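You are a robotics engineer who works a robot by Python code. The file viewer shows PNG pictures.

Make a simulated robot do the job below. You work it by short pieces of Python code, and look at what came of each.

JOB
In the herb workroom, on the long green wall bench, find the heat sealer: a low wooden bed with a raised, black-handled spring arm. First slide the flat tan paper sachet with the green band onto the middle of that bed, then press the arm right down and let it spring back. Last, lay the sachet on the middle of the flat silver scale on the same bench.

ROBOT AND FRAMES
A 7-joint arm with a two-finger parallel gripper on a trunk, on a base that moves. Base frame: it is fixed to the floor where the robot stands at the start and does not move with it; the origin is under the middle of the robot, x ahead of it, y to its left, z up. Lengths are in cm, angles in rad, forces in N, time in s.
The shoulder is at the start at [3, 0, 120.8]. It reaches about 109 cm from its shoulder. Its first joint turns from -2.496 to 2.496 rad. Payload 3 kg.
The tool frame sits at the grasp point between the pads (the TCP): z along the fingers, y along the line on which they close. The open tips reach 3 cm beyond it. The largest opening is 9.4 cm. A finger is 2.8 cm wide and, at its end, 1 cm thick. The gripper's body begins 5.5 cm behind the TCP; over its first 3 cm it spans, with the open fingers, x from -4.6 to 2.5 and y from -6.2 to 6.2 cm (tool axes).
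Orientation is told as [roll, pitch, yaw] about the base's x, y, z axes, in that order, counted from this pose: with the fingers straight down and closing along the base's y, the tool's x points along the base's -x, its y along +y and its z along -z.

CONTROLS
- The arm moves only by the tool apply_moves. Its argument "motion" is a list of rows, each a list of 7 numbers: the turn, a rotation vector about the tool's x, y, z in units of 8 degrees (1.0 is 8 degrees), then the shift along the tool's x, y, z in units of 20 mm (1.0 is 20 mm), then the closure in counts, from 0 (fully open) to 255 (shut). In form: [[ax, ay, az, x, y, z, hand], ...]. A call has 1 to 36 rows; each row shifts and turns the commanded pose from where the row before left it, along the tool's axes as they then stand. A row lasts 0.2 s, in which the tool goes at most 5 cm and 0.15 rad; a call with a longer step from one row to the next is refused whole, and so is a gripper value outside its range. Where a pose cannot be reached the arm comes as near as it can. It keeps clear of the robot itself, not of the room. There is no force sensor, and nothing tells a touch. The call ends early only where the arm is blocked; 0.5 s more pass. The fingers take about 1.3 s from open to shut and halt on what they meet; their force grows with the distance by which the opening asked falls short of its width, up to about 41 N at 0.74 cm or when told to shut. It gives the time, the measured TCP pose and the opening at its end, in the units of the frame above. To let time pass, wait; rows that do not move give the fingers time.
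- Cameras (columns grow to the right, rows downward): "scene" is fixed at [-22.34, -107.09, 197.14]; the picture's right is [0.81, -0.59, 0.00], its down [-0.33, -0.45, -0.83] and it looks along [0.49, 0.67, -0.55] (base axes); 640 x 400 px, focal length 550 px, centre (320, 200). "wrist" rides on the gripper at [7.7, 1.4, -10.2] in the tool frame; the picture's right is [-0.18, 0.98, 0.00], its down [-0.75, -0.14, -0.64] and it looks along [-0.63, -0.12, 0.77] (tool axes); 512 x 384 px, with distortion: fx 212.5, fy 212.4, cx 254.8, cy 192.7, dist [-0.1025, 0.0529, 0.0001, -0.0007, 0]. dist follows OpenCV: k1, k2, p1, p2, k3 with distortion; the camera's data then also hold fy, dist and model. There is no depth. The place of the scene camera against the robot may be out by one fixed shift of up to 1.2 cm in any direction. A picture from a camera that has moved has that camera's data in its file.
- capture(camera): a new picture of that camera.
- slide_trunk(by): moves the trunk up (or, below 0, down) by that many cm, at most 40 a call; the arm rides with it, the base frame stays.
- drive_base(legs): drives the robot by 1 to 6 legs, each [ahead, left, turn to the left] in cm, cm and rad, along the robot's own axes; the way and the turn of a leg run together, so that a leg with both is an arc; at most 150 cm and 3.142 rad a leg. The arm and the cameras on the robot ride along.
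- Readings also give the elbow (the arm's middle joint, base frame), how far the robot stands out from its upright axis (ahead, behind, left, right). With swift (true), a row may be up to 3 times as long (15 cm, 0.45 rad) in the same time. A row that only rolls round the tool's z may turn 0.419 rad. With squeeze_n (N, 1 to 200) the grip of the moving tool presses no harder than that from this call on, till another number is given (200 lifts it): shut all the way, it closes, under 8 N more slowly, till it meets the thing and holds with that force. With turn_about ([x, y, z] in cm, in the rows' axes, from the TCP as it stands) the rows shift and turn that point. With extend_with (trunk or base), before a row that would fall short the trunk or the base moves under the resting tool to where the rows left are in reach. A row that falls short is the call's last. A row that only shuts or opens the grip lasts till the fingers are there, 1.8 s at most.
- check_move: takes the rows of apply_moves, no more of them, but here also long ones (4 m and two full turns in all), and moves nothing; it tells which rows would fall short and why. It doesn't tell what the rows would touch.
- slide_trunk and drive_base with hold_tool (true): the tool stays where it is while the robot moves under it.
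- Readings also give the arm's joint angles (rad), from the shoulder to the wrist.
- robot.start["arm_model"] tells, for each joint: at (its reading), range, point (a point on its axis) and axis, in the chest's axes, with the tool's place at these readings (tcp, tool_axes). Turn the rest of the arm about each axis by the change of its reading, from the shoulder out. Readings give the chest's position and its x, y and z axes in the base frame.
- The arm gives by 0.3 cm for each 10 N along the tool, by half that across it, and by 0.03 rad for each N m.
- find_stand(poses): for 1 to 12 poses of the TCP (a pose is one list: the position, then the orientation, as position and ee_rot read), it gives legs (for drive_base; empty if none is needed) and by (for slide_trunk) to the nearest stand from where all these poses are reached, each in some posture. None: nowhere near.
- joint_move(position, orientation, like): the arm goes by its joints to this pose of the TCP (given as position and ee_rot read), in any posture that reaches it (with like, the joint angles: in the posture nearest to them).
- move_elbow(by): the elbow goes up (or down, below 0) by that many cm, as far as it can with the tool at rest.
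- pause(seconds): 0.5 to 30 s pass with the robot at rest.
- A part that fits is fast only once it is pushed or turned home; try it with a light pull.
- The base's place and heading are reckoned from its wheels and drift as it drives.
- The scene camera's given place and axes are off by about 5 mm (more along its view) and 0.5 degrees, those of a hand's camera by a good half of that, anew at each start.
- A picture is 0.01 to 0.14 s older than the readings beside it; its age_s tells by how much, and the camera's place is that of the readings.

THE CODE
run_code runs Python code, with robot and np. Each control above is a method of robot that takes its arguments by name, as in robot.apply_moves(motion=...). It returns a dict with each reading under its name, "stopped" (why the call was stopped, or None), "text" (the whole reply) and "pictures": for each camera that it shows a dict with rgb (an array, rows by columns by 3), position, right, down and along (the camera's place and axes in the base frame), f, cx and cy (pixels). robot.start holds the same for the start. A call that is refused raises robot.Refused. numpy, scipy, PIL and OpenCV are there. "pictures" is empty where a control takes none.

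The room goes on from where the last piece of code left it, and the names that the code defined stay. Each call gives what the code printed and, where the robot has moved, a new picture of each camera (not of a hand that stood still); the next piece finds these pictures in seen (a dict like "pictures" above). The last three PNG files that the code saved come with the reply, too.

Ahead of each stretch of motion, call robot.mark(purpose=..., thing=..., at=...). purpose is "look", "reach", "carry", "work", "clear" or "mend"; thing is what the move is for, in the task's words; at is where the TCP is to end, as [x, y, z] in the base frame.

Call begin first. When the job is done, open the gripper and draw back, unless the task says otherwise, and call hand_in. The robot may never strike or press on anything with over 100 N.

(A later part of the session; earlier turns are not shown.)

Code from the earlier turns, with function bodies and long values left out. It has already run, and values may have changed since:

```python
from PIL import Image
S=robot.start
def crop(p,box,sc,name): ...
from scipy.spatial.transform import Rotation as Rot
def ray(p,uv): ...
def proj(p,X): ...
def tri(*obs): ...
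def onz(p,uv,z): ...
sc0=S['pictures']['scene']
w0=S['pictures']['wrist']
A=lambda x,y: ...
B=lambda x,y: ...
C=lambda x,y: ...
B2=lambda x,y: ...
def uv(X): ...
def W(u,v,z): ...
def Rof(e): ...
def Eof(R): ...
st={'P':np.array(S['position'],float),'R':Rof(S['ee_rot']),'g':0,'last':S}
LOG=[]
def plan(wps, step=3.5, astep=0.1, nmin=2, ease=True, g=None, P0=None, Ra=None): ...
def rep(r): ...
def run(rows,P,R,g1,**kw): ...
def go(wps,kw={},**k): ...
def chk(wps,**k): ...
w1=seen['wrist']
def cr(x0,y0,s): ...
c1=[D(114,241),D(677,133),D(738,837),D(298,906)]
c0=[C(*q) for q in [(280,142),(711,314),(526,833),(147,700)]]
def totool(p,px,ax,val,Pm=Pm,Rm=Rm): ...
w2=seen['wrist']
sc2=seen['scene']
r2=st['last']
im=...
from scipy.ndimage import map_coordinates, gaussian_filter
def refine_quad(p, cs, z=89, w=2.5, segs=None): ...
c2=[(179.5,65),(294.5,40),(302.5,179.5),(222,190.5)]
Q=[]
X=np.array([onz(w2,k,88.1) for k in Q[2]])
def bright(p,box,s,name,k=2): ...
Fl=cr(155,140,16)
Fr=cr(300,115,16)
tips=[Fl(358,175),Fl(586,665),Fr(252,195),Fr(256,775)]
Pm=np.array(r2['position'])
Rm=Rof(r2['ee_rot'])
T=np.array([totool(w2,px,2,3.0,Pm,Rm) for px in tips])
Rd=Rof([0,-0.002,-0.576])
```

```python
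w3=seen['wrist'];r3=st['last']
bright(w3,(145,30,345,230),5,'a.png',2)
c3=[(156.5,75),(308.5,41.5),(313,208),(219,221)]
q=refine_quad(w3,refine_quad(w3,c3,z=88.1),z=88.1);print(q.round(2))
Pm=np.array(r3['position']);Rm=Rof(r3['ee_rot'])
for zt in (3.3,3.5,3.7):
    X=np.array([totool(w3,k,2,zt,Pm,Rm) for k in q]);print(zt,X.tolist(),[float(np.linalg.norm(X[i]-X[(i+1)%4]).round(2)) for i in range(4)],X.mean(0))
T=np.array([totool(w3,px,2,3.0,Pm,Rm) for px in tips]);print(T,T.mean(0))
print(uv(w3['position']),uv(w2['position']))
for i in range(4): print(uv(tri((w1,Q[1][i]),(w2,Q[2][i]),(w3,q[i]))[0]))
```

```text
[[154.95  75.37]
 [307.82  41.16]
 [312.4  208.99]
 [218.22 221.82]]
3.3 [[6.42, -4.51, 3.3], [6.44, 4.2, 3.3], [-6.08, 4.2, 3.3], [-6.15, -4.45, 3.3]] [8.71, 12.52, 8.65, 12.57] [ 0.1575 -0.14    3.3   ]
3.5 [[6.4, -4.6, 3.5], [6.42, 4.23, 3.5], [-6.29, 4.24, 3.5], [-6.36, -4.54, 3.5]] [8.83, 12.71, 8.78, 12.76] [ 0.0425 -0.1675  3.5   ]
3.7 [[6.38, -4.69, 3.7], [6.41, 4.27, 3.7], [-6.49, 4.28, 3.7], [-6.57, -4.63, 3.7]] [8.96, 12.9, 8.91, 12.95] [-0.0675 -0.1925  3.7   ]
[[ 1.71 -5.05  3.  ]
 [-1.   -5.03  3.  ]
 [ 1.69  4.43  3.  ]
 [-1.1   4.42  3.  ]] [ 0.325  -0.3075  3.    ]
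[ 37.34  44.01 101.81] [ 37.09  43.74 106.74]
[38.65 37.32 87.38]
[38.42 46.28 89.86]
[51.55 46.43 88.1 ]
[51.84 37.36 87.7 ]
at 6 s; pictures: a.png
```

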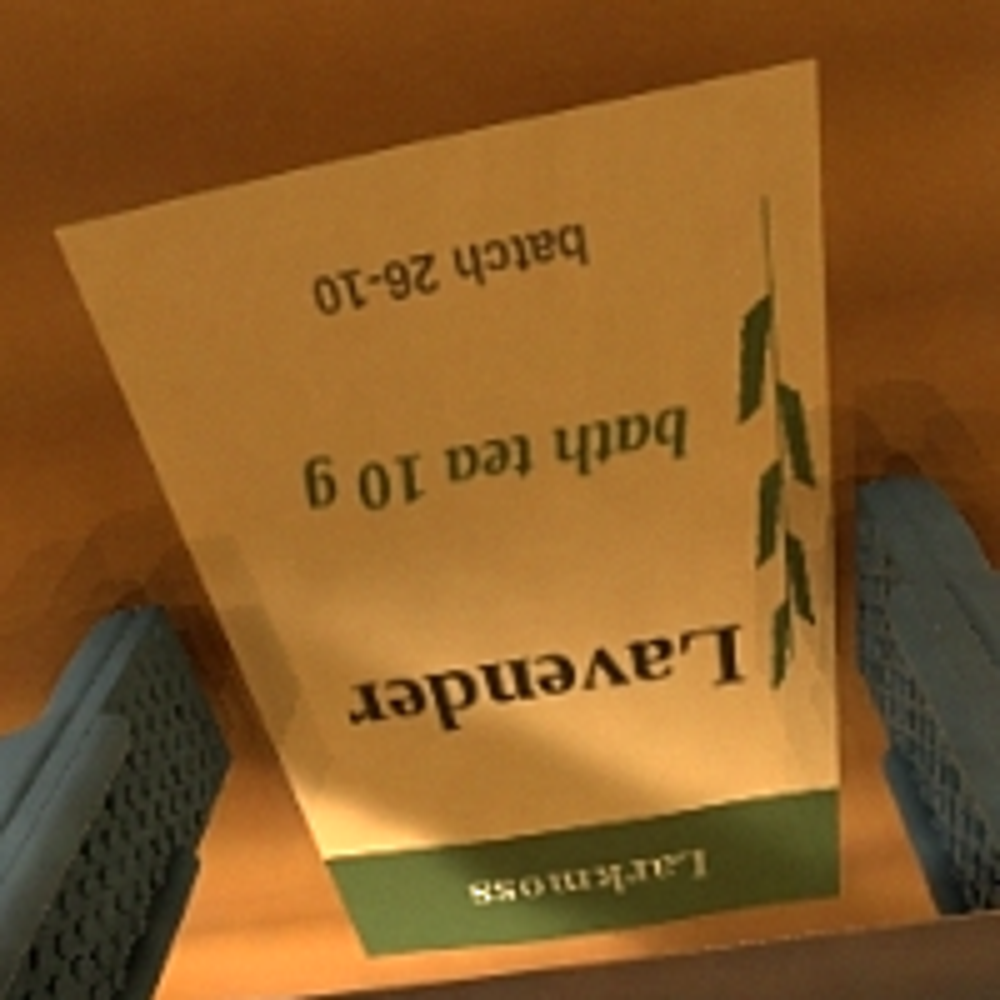

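```python
r=go([(W(45.55,42.7,90.62),Rd)],step=0.45,nmin=3)
w4=robot.capture(camera='wrist')['pictures']['wrist']
def camframe(p):
    # camera with its nominal mount, in the tool frame (free of reading noise)
    q=dict(p);q.update(position=CAM_T.copy(),right=CAM_R[:,0],down=CAM_R[:,1],along=CAM_R[:,2]);return q
Rs=[];Ts=[]
for p,rr in [(w0,S),(w1,LOG[0]),(w2,r2),(w3,r3),(w4,r)]:
    Rm=Rof(rr['ee_rot']);Rs.append(Rm.T@np.c_[p['right'],p['down'],p['along']]);Ts.append(Rm.T@(p['position']-rr['position']))
print(np.round(Ts,2))
CAM_R=Rot.from_matrix(np.array(Rs)).mean().as_matrix();CAM_T=np.array([7.7,1.4,-10.2])
def intool(p,px,z): return onz(camframe(p),px,z)
print('tips',np.array([intool(w4,px,2.75) for px in tips]).tolist())
def sachet_tool(p,guess,zs=(2.7,2.9,3.1)):
    pc=camframe(p)
    q=refine_quad(pc,refine_quad(pc,refine_quad(pc,guess,z=zs[1],w=4),z=zs[1]),z=zs[1])
    for zt in zs:
        X=np.array([onz(pc,k,zt) for k in q]);print(zt,X[:,:2].tolist(),[float(np.linalg.norm(X[i]-X[(i+1)%4]).round(2)) for i in range(4)],X.mean(0).round(2))
    return q
sachet_tool(w3,q,(3.4,3.6,3.8))
g=proj(camframe(w4),[[6.75,-4.75,2.75],[6.75,4.25,2.75],[-6.25,4.25,2.75],[-6.25,-4.75,2.75]])
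q4=sachet_tool(w4,g)
bright(w4,(135,20,345,240),5,'a.png',2)
```

```text
t 7.5 stopped None pos [61.32, 11.48, 90.95] uvz [45.43 42.76 90.95] cmd [45.55 42.7  90.62] rot [0.0, 0.001, -0.579] err [0.    0.003 0.003] gap 9.36
   q [-0.26, 0.48, 0.054, 0.269, -0.023, 0.209, 0.747] elbow [49.48, 9.23, 134.12] trunk [-30.0, 9.0] base [0.2, 0.06, -0.007]
[[  8.     1.44 -10.1 ]
 [  7.69   1.28 -10.13]
 [  7.93   1.26 -10.05]
 [  7.68   1.55 -10.06]
 [  7.81   1.2  -10.09]]
tips [[1.76, -5.18, 2.75], [-0.94, -5.17, 2.75], [1.74, 4.23, 2.75], [-1.03, 4.22, 2.75]]
3.4 [[6.4, -4.79], [6.42, 4.07], [-6.35, 4.07], [-6.42, -4.74]] [8.86, 12.77, 8.81, 12.82] [ 0.01 -0.35  3.4 ]
3.6 [[6.38, -4.89], [6.4, 4.11], [-6.56, 4.11], [-6.63, -4.84]] [9.0, 12.96, 8.95, 13.01] [-0.1  -0.38  3.6 ]
3.8 [[6.36, -4.98], [6.38, 4.15], [-6.76, 4.15], [-6.84, -4.93]] [9.13, 13.14, 9.08, 13.2] [-0.21 -0.4   3.8 ]
2.7 [[6.67, -4.95], [6.69, 4.14], [-6.57, 4.38], [-6.45, -4.91]] [9.09, 13.26, 9.29, 13.12] [ 0.08 -0.34  2.7 ]
2.9 [[6.65, -5.05], [6.67, 4.18], [-6.79, 4.43], [-6.67, -5.01]] [9.23, 13.46, 9.44, 13.32] [-0.03 -0.36  2.9 ]
3.1 [[6.64, -5.15], [6.66, 4.22], [-7.01, 4.48], [-6.89, -5.11]] [9.37, 13.67, 9.59, 13.53] [-0.15 -0.39  3.1 ]
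at 7 s; pictures: scene, wrist, a.png
```

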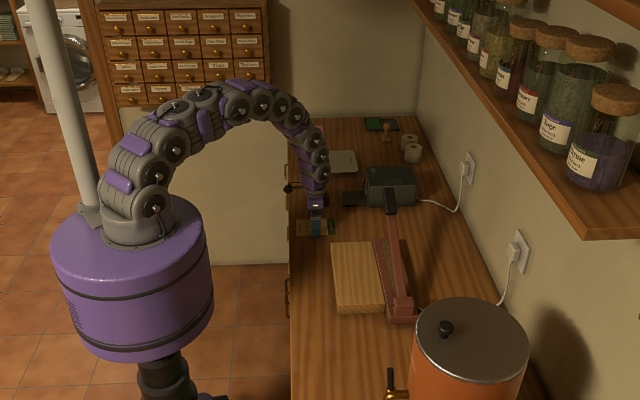

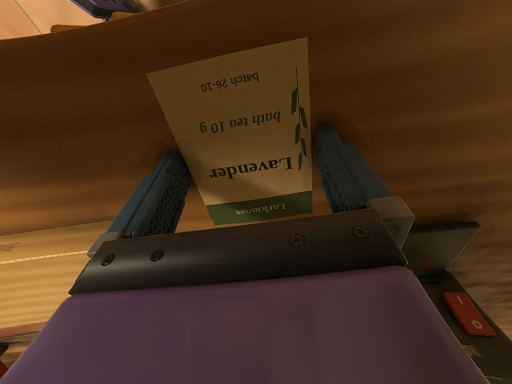

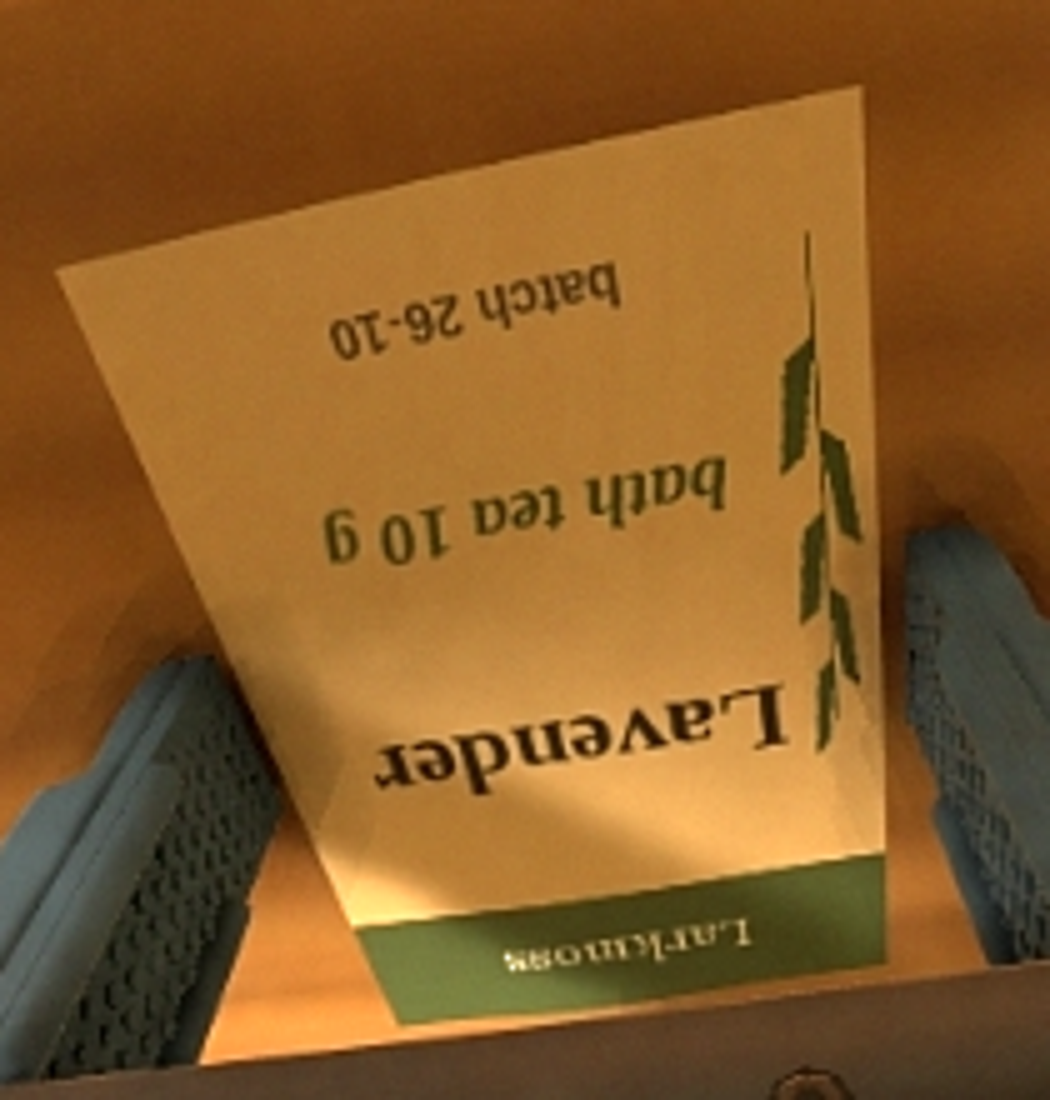

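```python
def grip(g,n=1,**kw):
    return run([[0,0,0,0,0,0,int(g)]]*n,st['P'],st['R'],int(g),**kw)
r=grip(26,n=2,squeeze_n=8)
w5=robot.capture(camera='wrist')['pictures']['wrist']
bright(w5,(135,20,345,240),5,'a.png',2)
```

```text
t 8.6 stopped None pos [61.39, 11.43, 91.03] uvz [45.52 42.75 91.03] cmd [45.55 42.7  90.62] rot [-0.001, 0.0, -0.574] err [ 0.001  0.002 -0.002] gap 8.47
   q [-0.258, 0.48, 0.054, 0.267, -0.023, 0.209, 0.744] elbow [49.38, 8.98, 134.15] trunk [-30.0, 9.0] base [0.2, 0.06, -0.007]
at 9 s; pictures: scene, wrist, a.png
```

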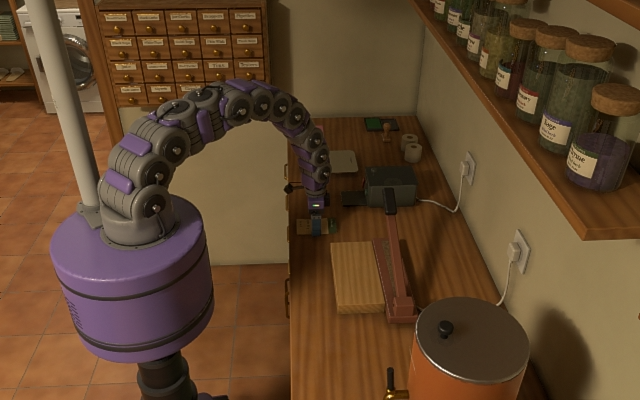

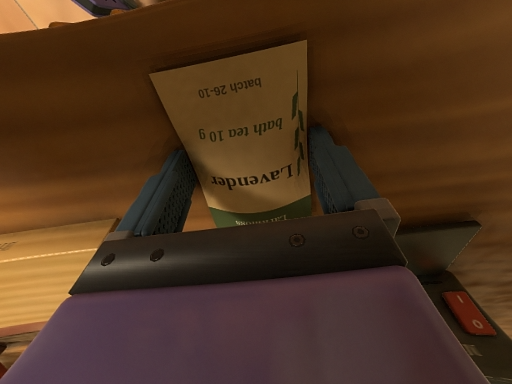

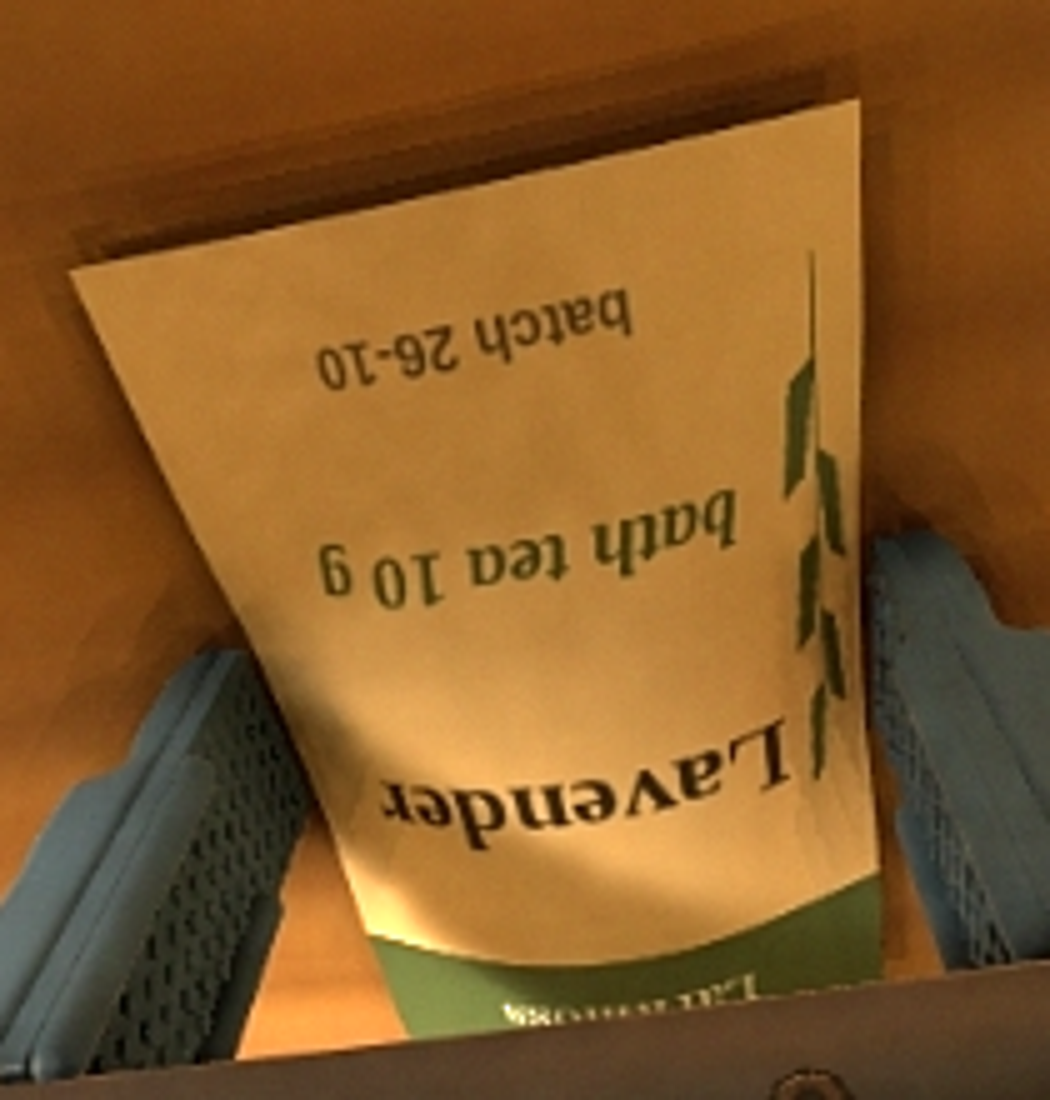

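```python
robot.mark(purpose='carry',thing='tan paper sachet with the green band',at=[float(x) for x in W(55.5,16,94.2)])
r=go([(W(45.55,42.7,92.6),Rd)],step=0.7,nmin=4)
w6=robot.capture(camera='wrist')['pictures']['wrist']
bright(w6,(135,20,345,240),5,'a.png',2)
```

```text
t 9.7 stopped None pos [61.41, 11.09, 92.76] uvz [45.72 42.48 92.76] cmd [45.55 42.7  92.6 ] rot [-0.001, 0.0, -0.574] err [ 0.001  0.002 -0.002] gap 8.49
   q [-0.255, 0.464, 0.054, 0.278, -0.031, 0.211, 0.75] elbow [49.31, 9.05, 135.75] trunk [-30.0, 9.0] base [0.21, 0.06, -0.007]
at 10 s; pictures: scene, wrist, a.png
```

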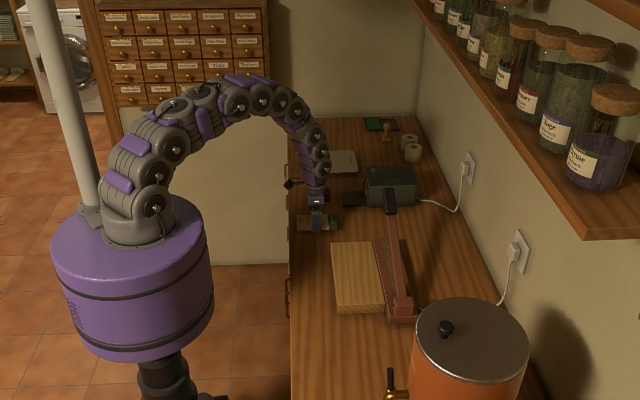

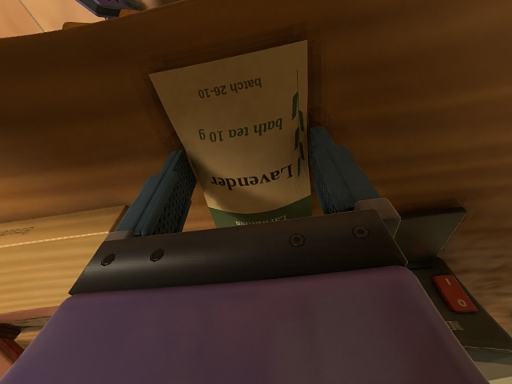

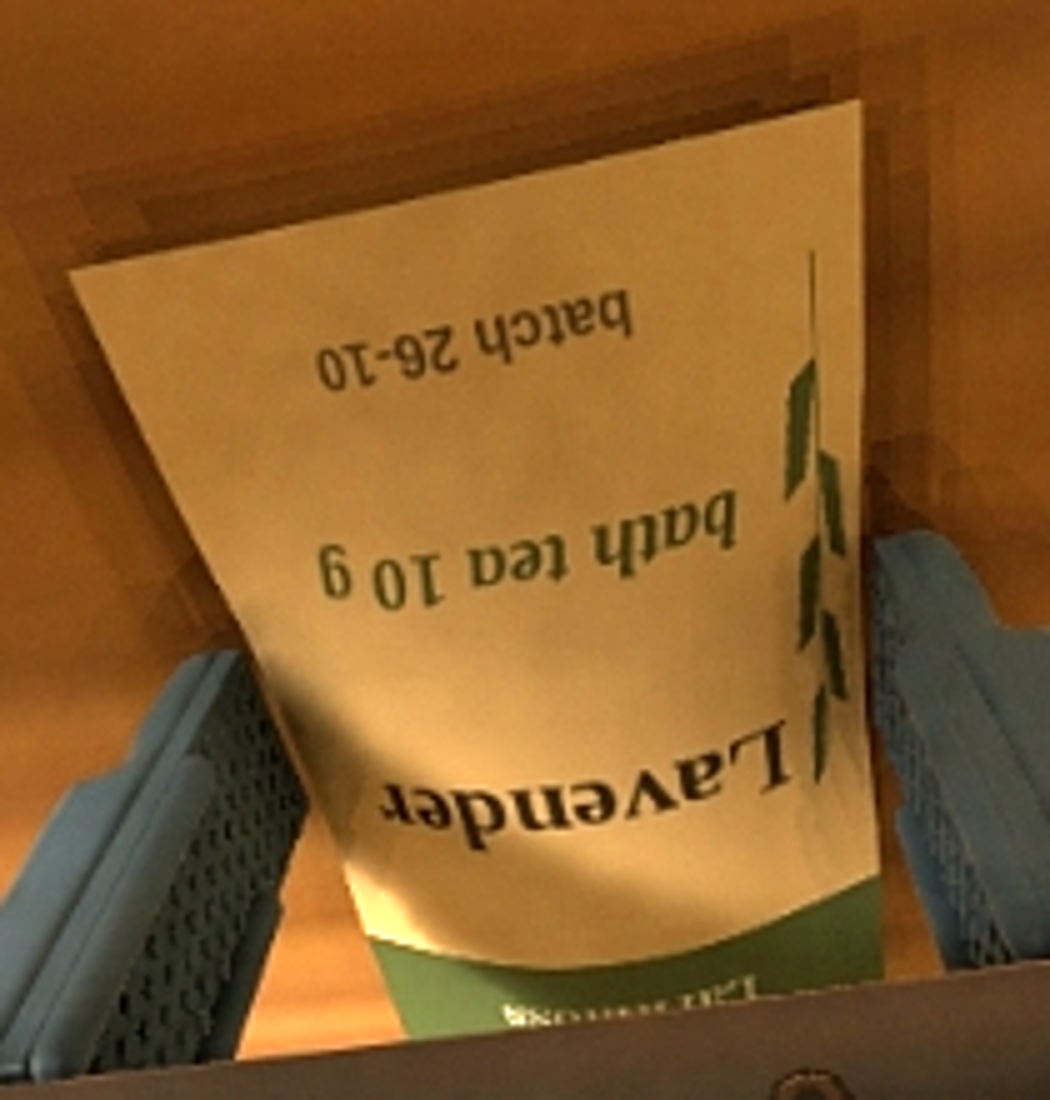

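```python
bright(w0,(0,55,180,225),6,'a.png',1.5)
bright(sc0,(320,175,430,335),7,'b.png',1.7)
bright(sc0,(290,140,370,185),12,'c.png',2)
```

```text
at 10 s; pictures: a.png, b.png, c.png
```

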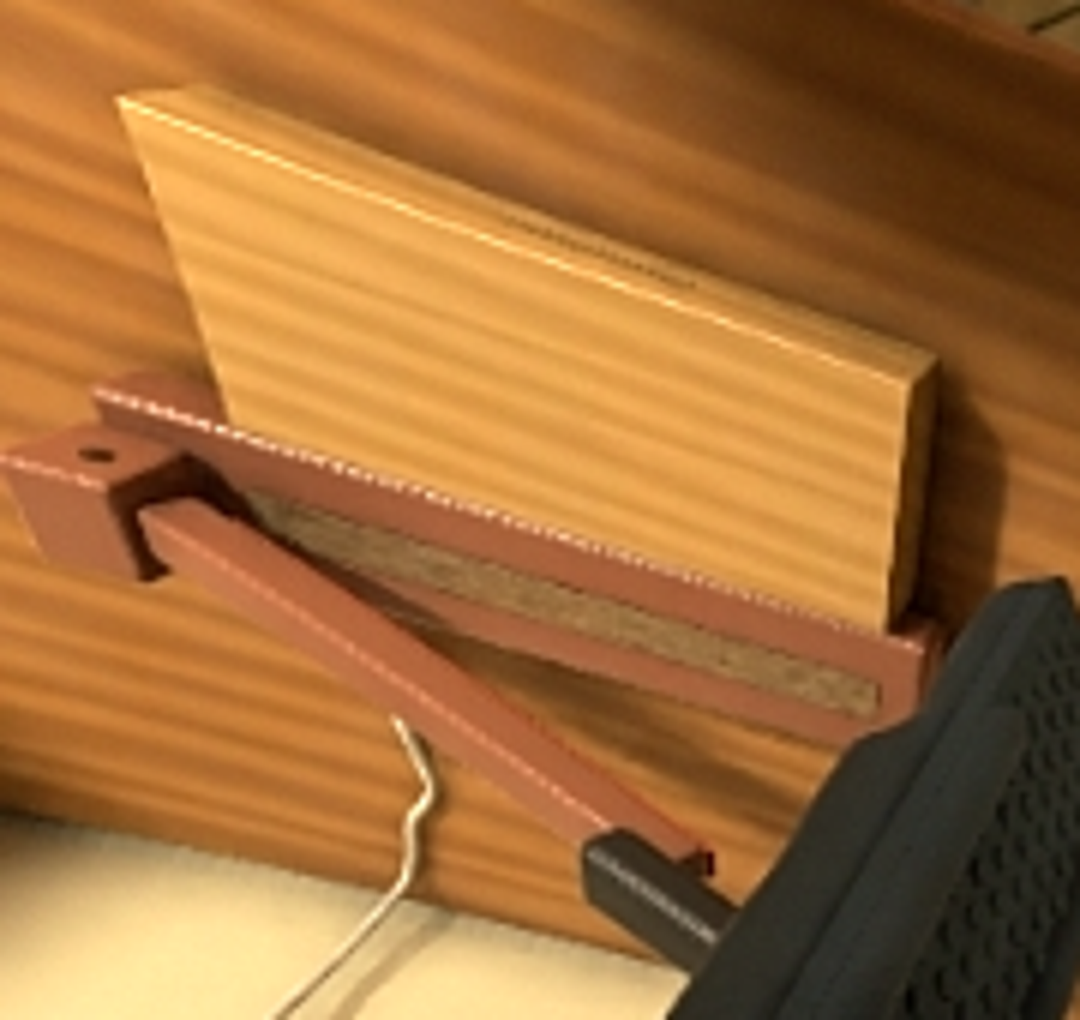

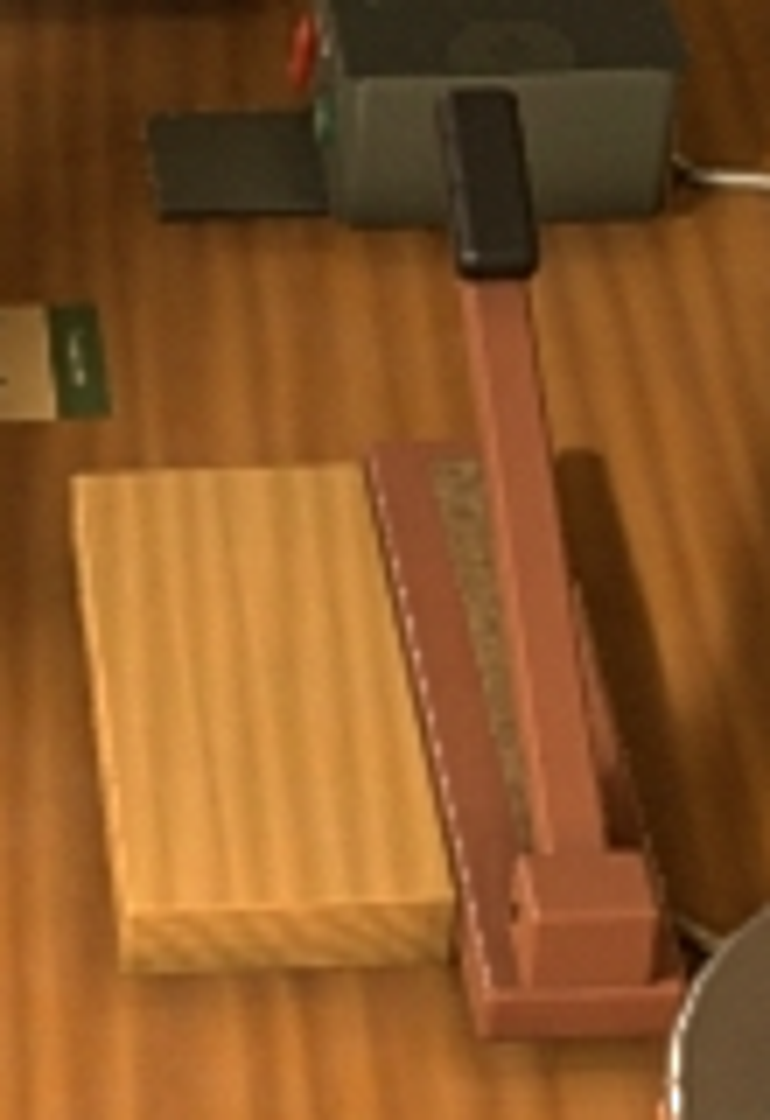

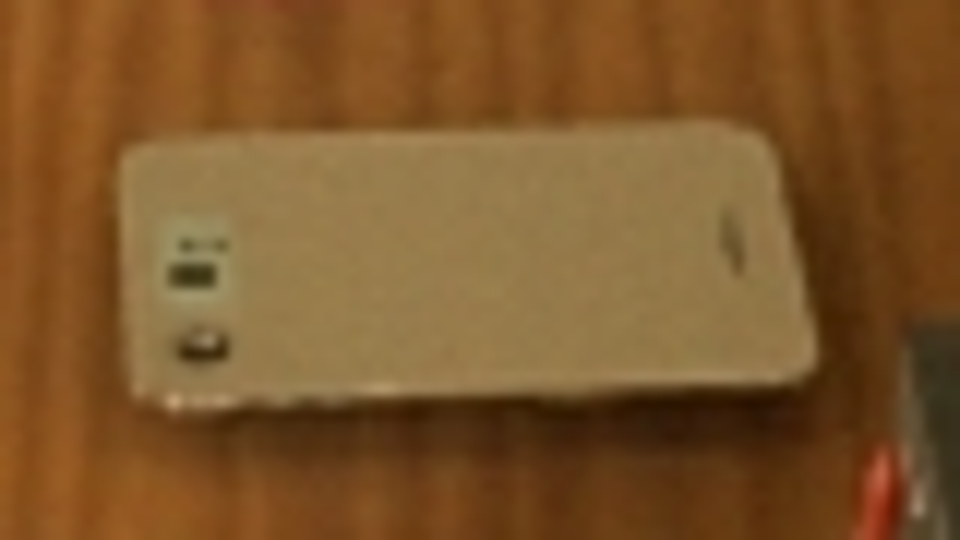

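```python
from scipy.optimize import least_squares
Ea=cr(0,55,6);Eb=cr(320,175,7);Ec=cr(290,140,12);Es=cr(285,205,16)
def adj(p,d):
    # d: shift (cam axes), rotvec (cam axes)
    M=np.c_[p['right'],p['down'],p['along']];q=dict(p)
    M2=M@Rot.from_rotvec(d[3:6]).as_matrix()
    q.update(position=p['position']+M@d[:3],right=M2[:,0],down=M2[:,1],along=M2[:,2]);return q
cams={'w0':w0,'w1':w1,'w2':w2,'w3':w3,'s':sc0}
ssq=[Es(178,494),Es(172,228),Es(778,208),Es(820,472)]
obs={}
for i in range(4): obs['s%d'%i]={'w0':Q[0][i],'w1':Q[1][i],'w2':Q[2][i],'w3':q[i],'s':ssq[i]}
obs['bedFN']={'w0':Ea(116,96),'s':Eb(117,905),'w1':(31.0,199.5)}
obs['bedFF']={'w0':Ea(908,387),'s':Eb(71,477)}
obs['bedBF']={'w0':Ea(887,630),'s':Eb(362,463)}
obs['bedFNb']={'w0':Ea(200,83),'s':Eb(122,973)}
obs['redFN']={'w0':Ea(92,391),'s':Eb(475,992)}
obs['redFF']={'w0':Ea(922,648),'s':Eb(368,443)}
obs['stripFF']={'w0':Ea(880,683),'s':Eb(431,460)}
obs['postFF']={'w0':Ea(107,490),'s':Eb(526,855)}
obs['postFN']={'w0':Ea(-5,460),'s':Eb(535,912)}
obs['pin']={'w0':Ea(96,455),'s':Eb(513,913)}
obs['handleFN']={'w0':Ea(584,848),'s':Eb(462,266)}
obs['trayFF']={'w0':B(1050,528),'s':Eb(146,116)}
obs['trayFN']={'w0':B(940,492),'s':Eb(158,212)}
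obs['corner']={'w0':B2(788,432),'s':A(78,87)}
zfix={'s0':88.15,'s1':88.15,'s2':88.15,'s3':88.15,'bedFNb':88,'corner':88}
names=list(obs)
X0=np.array([tri(*[(cams[c],u) for c,u in obs[n].items()])[0] for n in names])
tipsT=np.array([[1.38,-4.7,3],[-1.38,-4.7,3],[1.38,4.7,3],[-1.38,4.7,3]])
def res(x):
    dw,ds=x[:6],x[6:12];dp=x[12:24].reshape(4,3);X=x[24:].reshape(-1,3)
    cc={}
    for i,k in enumerate(['w0','w1','w2','w3']):
        cc[k]=adj(cams[k],dw);cc[k]['position']=cc[k]['position']+dp[i]
    cc['s']=adj(sc0,ds)
    out=[dw[:3]/0.35,dw[3:]/0.006,ds[:3]/1.0,ds[3:]/0.009,dp.ravel()/0.1]
    for n,Xi in zip(names,X):
        for c,u in obs[n].items(): out.append((proj(cc[c],Xi)[0]-u)/(0.3 if n[0]=='s' and len(n)==2 else 0.5))
        if n in zfix: out.append([(Xi[2]-zfix[n])/0.08])
    out.append(((proj(adj(camframe(w0),dw),tipsT)-np.array(tips))/1.0).ravel())
    return np.concatenate(out)
sol=least_squares(res,np.r_[np.zeros(24),X0.ravel()],loss='soft_l1')
dw,ds=sol.x[:6],sol.x[6:12];print(dw.round(3),ds.round(3),sol.x[12:24].round(2),np.abs(sol.fun).max(),np.sqrt((sol.fun**2).mean()))
PT=dict(zip(names,sol.x[24:].reshape(-1,3)))
for n in names: print(n,uv(PT[n]))
scA=adj(sc0,ds);w0A=adj(w0,dw)
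for z in (89.5,90): print('scale',[uv(onz(scA,Ec(*k),z)).tolist() for k in [(130,405),(118,140),(768,118),(825,380)]])
print('bed BN',uv(onz(scA,Eb(453,897),PT['bedFN'][2])))
```

```text
[ 0.533 -0.033  0.247 -0.008  0.    -0.002] [ 0.196  0.661 -0.413 -0.007 -0.006  0.002] [ 0.06 -0.06 -0.02 -0.06  0.16 -0.    0.12  0.07  0.   -0.11 -0.14  0.13] 1.578479418457302 0.5490023119104094
s0 [38.91 38.07 88.08]
s1 [38.95 46.97 88.16]
s2 [51.8  46.9  88.16]
s3 [51.86 38.   88.1 ]
bedFN [49.22  2.91 91.57]
bedFF [49.39 29.36 91.48]
bedBF [62.07 29.45 91.39]
bedFNb [49.27  2.66 88.03]
redFN [62.27 -1.97 91.17]
redFF [62.58 31.07 91.23]
stripFF [65.16 29.38 91.5 ]
postFF [64.11  0.8  95.2 ]
postFN [64.01 -2.19 95.28]
pin [63.64 -0.5  93.63]
handleFN [ 64.85  23.68 106.18]
trayFF [55.4  61.66 88.95]
trayFN [55.31 52.91 89.09]
corner [ 36.88 124.75  88.  ]
scale [[41.52, 74.24, 89.5], [41.61, 91.38, 89.5], [63.49, 91.41, 89.5], [63.42, 74.29, 89.5]]
scale [[41.51, 73.41, 90.0], [41.6, 90.47, 90.0], [63.37, 90.5, 90.0], [63.31, 73.46, 90.0]]
bed BN [61.97  2.53 91.57]
at 10 s; pictures: none, as the robot has not moved
```

```python
wps=[(W(45.6,40.5,95.3),Rd),(W(46.3,32,96.3),Rd),(W(48,20,96.0),Rd),(W(50.8,16.2,95.3),Rd)]
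chk(wps+[(W(56.1,16.1,94.4),Rd)],step=2.6)
r=go(wps,step=2.6)
```

```text
18 every row is in reach
t 13.7 stopped None pos [51.4, -13.8, 95.43] uvz [50.72 16.12 95.43] cmd [50.8 16.2 95.3] rot [-0.001, 0.002, -0.574] err [ 0.001  0.004 -0.002] gap 8.49
   q [0.166, 0.386, 0.129, 0.412, -0.314, 0.112, 0.471] elbow [44.66, -12.77, 140.63] trunk [-30.0, 9.0] base [0.2, 0.06, -0.007]
at 14 s; pictures: scene, wrist
```

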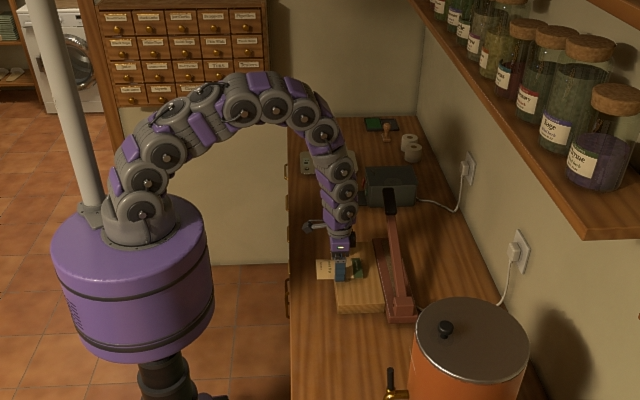

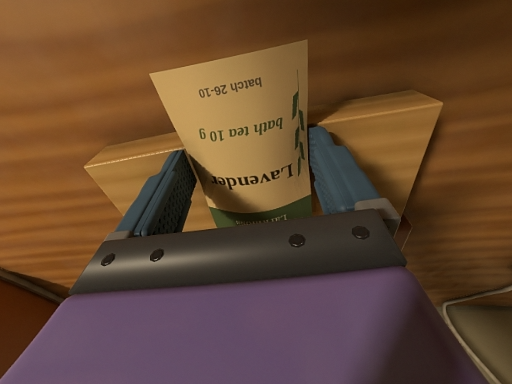

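```python
w7=seen['wrist'];w7A=adj(w7,dw)
bright(w7,(70,120,170,220),9,'a.png',1.3)
bright(w7,(360,70,460,250),6,'b.png',1.3)
bright(seen['scene'],(300,200,420,330),8,'c.png',1.5)
```

```text
at 14 s; pictures: a.png, b.png, c.png
```

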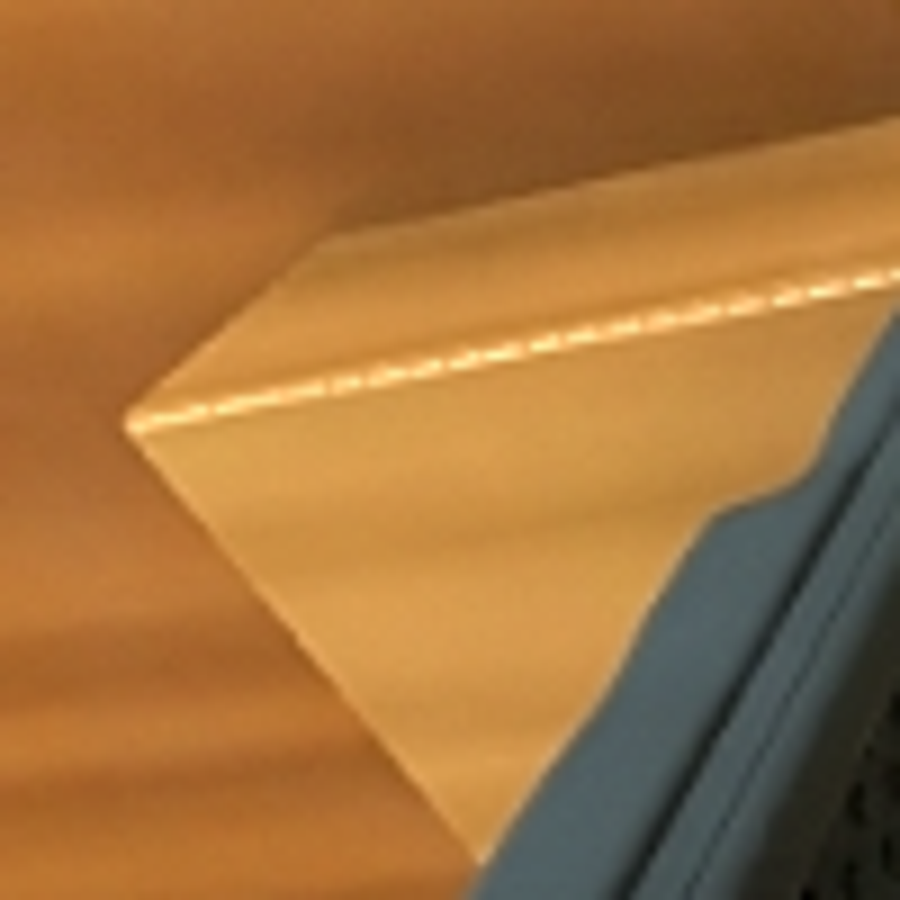

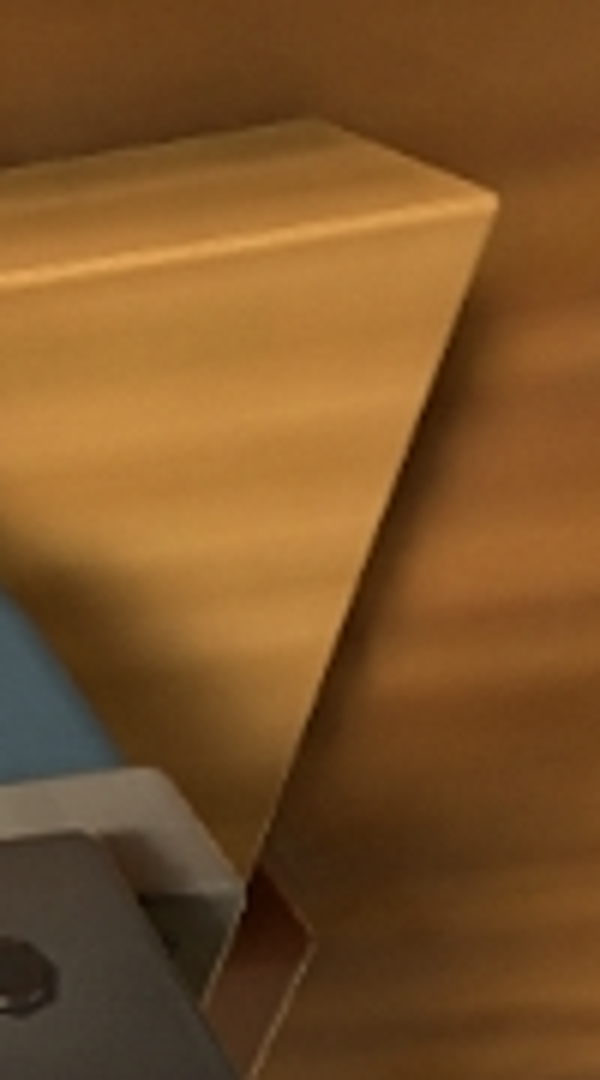

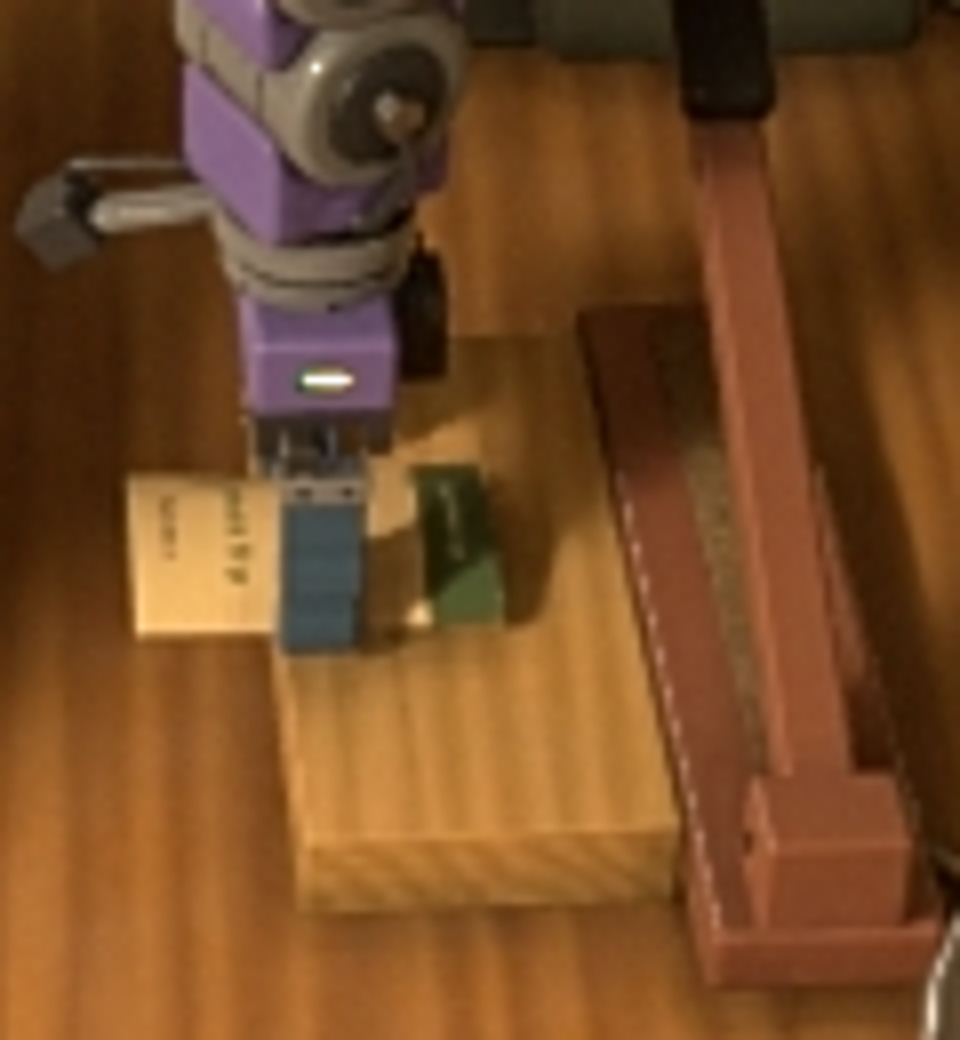

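```python
Ga=cr(70,120,9);Gb=cr(360,70,6)
print('bottom',uv(onz(w7A,Ga(325,238),88)),uv(onz(w7A,Gb(312,117),88)))
for z in (91.2,91.5): print('top',uv(onz(w7A,Ga(122,426),z)),uv(onz(w7A,Gb(500,202),z)),uv(onz(w7A,Gb(316,938),z)))
for n,px in [('bedFN',Ga(122,426)),('bedFF',Gb(500,202)),('redFF',Gb(316,938))]:
    X,e=tri((w7A,px),(w0A,obs[n]['w0']),(scA,obs[n]['s']));print(n,uv(X),e)
```

```text
bottom [49.25  2.69 88.  ] [49.32 29.12 88.  ]
top [49.41  2.47 91.2 ] [49.47 29.32 91.2 ] [62.24 30.97 91.2 ]
top [49.27  2.8  91.5 ] [49.34 29.08 91.5 ] [61.82 30.69 91.5 ]
bedFN [49.13  2.92 91.58] [0.09, 0.06, 0.03]
bedFF [49.37 29.31 91.4 ] [0.11, 0.08, 0.11]
redFF [62.55 31.11 91.13] [0.13, 0.08, 0.16]
at 14 s; pictures: none, as the robot has not moved
```

```python
r=go([(W(52.3,16.1,94.55),Rd),(W(56.1,16.05,94.36),Rd)],step=1.1)
robot.mark(purpose='clear',thing='tan paper sachet with the green band',at=[float(x) for x in W(56.1,16.05,94.4)])
r=grip(0,n=2)
w8=robot.capture(camera='wrist')['pictures']['wrist']
bright(w8,(135,20,345,240),5,'a.png',1.3)
```

```text
t 15.3 stopped stopped in row 6: the arm was blocked; the commanded pose is now the measured one pos [53.68, -15.48, 94.67] uvz [53.55 15.93 94.67] cmd [56.1  16.05 94.36] rot [0.0, 0.0, -0.578] err [0.    0.002 0.002] gap 8.46
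   q [0.117, 0.407, 0.182, 0.37, -0.291, 0.145, 0.38] elbow [45.03, -13.61, 139.2] trunk [-30.0, 9.0] base [0.2, 0.05, -0.007]
t 16.0 stopped None pos [53.7, -15.47, 94.67] uvz [53.56 15.95 94.67] cmd [56.1  16.05 94.36] rot [0.0, 0.0, -0.578] err [0.    0.002 0.002] gap 9.36
   q [0.117, 0.407, 0.182, 0.37, -0.291, 0.145, 0.38] elbow [45.03, -13.61, 139.2] trunk [-30.0, 9.0] base [0.2, 0.06, -0.007]
at 16 s; pictures: scene, wrist, a.png
```

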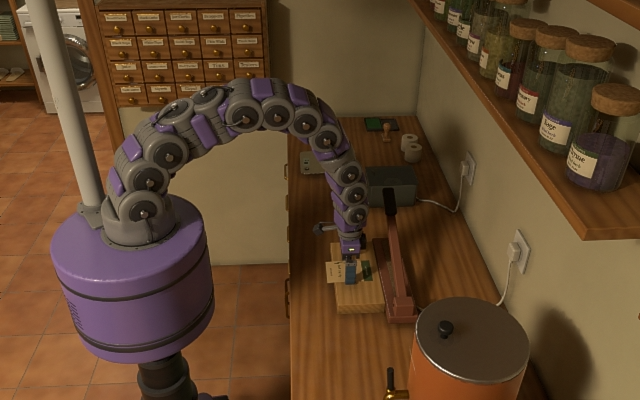

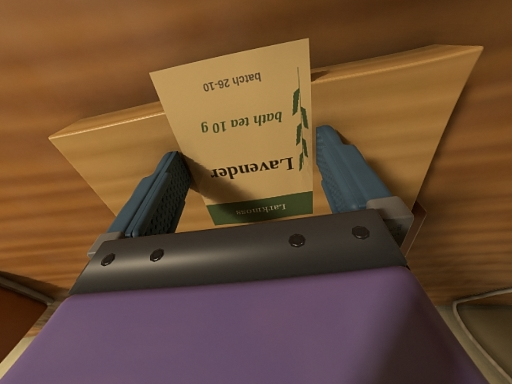

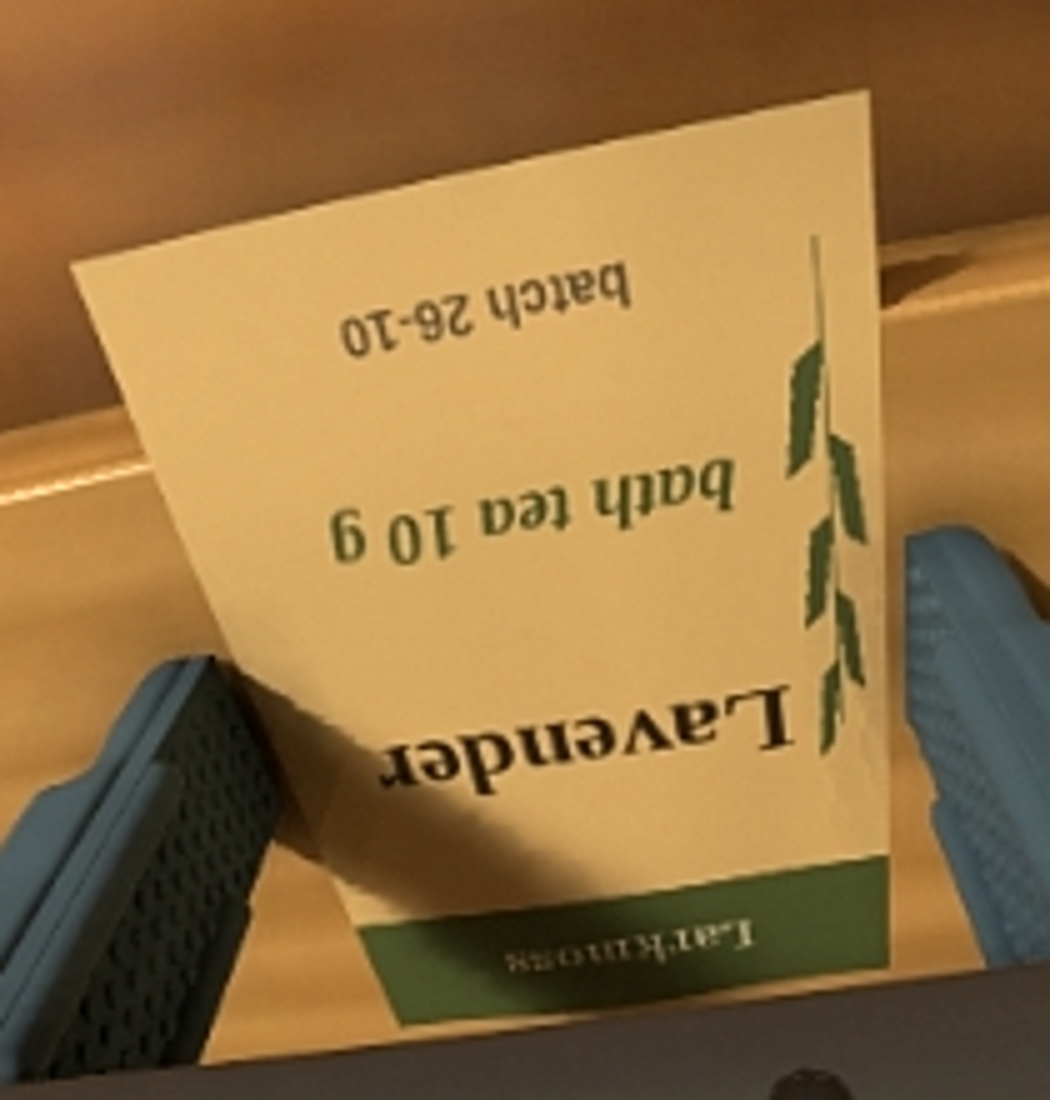

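```python
print(LOG[-2]['text'])
st['P']=np.array(LOG[-1]['position'],float);st['R']=Rof(LOG[-1]['ee_rot'])
sc8=seen['scene']
bright(sc8,(290,130,420,330),6,'a.png',1.7)
def fitq(p,c,z=2.7):
    pc=camframe(p);return refine_quad(pc,refine_quad(pc,c,z=z,w=2),z=z,w=2)
for nm,p,c in [('w4',w4,[(146,73.5),(307,36.5),(311.5,212.5),(214.3,225)]),('w8',w8,[(148.5,72.3),(308.5,37.3),(312.3,213),(215,225)])]:
    pc=adj(camframe(p),dw)
    for z in (2.8,3.0,3.2):
        X=np.array([onz(pc,k,z) for k in c]);print(nm,z,[float(np.linalg.norm(X[i]-X[(i+1)%4]).round(2)) for i in range(4)],X.mean(0).round(2))
w8A=adj(w8,dw)
bright(w8,(35,100,125,190),10,'b.png',1.3);bright(w8,(400,25,500,125),10,'c.png',1.3)
rows=plan([(W(52.3,16.1,94.55),Rd),(W(56.1,16.05,94.36),Rd)],step=1.1,P0=W(50.8,16.2,95.3),Ra=Rd)[0];print(np.round(rows,3))
```

```text
clock: 15.3
position: [53.68, -15.48, 94.67]
ee_rot: [0.0, 0.0, -0.578]
finger_gap: 8.46
joint angles: [0.117, 0.407, 0.182, 0.37, -0.291, 0.145, 0.38]
elbow: [45.03, -13.61, 139.2]
joints allow a turn about the tool's z of: [2.793, -3.316]
trunk travel left (down, up): [-30.0, 9.0]
robot x, y, heading: [0.2, 0.05, -0.007]
stands out: [59.3, 28.8, 25.9, 25.9]
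chest position: [0.35, -0.11, 129.41]
chest axes: [[1.0, 0.0, -0.0025], [0.0, 1.0, 0.0004], [0.0025, -0.0004, 1.0]]
stopped in row 6: the arm was blocked; the commanded pose is now the measured one
w4 2.8 [8.76, 12.72, 8.77, 12.71] [-0.   -0.04  2.8 ]
w4 3.0 [8.9, 12.92, 8.91, 12.92] [-0.12 -0.07  3.  ]
w4 3.2 [9.03, 13.13, 9.04, 13.12] [-0.24 -0.1   3.2 ]
w8 2.8 [8.66, 12.75, 8.78, 12.76] [-0.03  0.05  2.8 ]
w8 3.0 [8.8, 12.96, 8.92, 12.95] [-0.15  0.03  3.  ]
w8 3.2 [8.94, 13.15, 9.04, 13.16] [-0.26 -0.    3.2 ]
[[ 0.     0.     0.    -0.225 -0.017  0.151  0.   ]
 [ 0.     0.     0.    -0.35  -0.021  0.185  0.   ]
 [ 0.     0.     0.    -0.441 -0.017  0.068  0.   ]
 [ 0.     0.     0.    -0.481 -0.01   0.037  0.   ]
 [ 0.     0.     0.    -0.471 -0.003  0.023  0.   ]
 [ 0.     0.     0.    -0.405  0.003  0.01   0.   ]
 [ 0.     0.     0.    -0.276  0.005  0.002  0.   ]]
at 16 s; pictures: a.png, b.png, c.png
```

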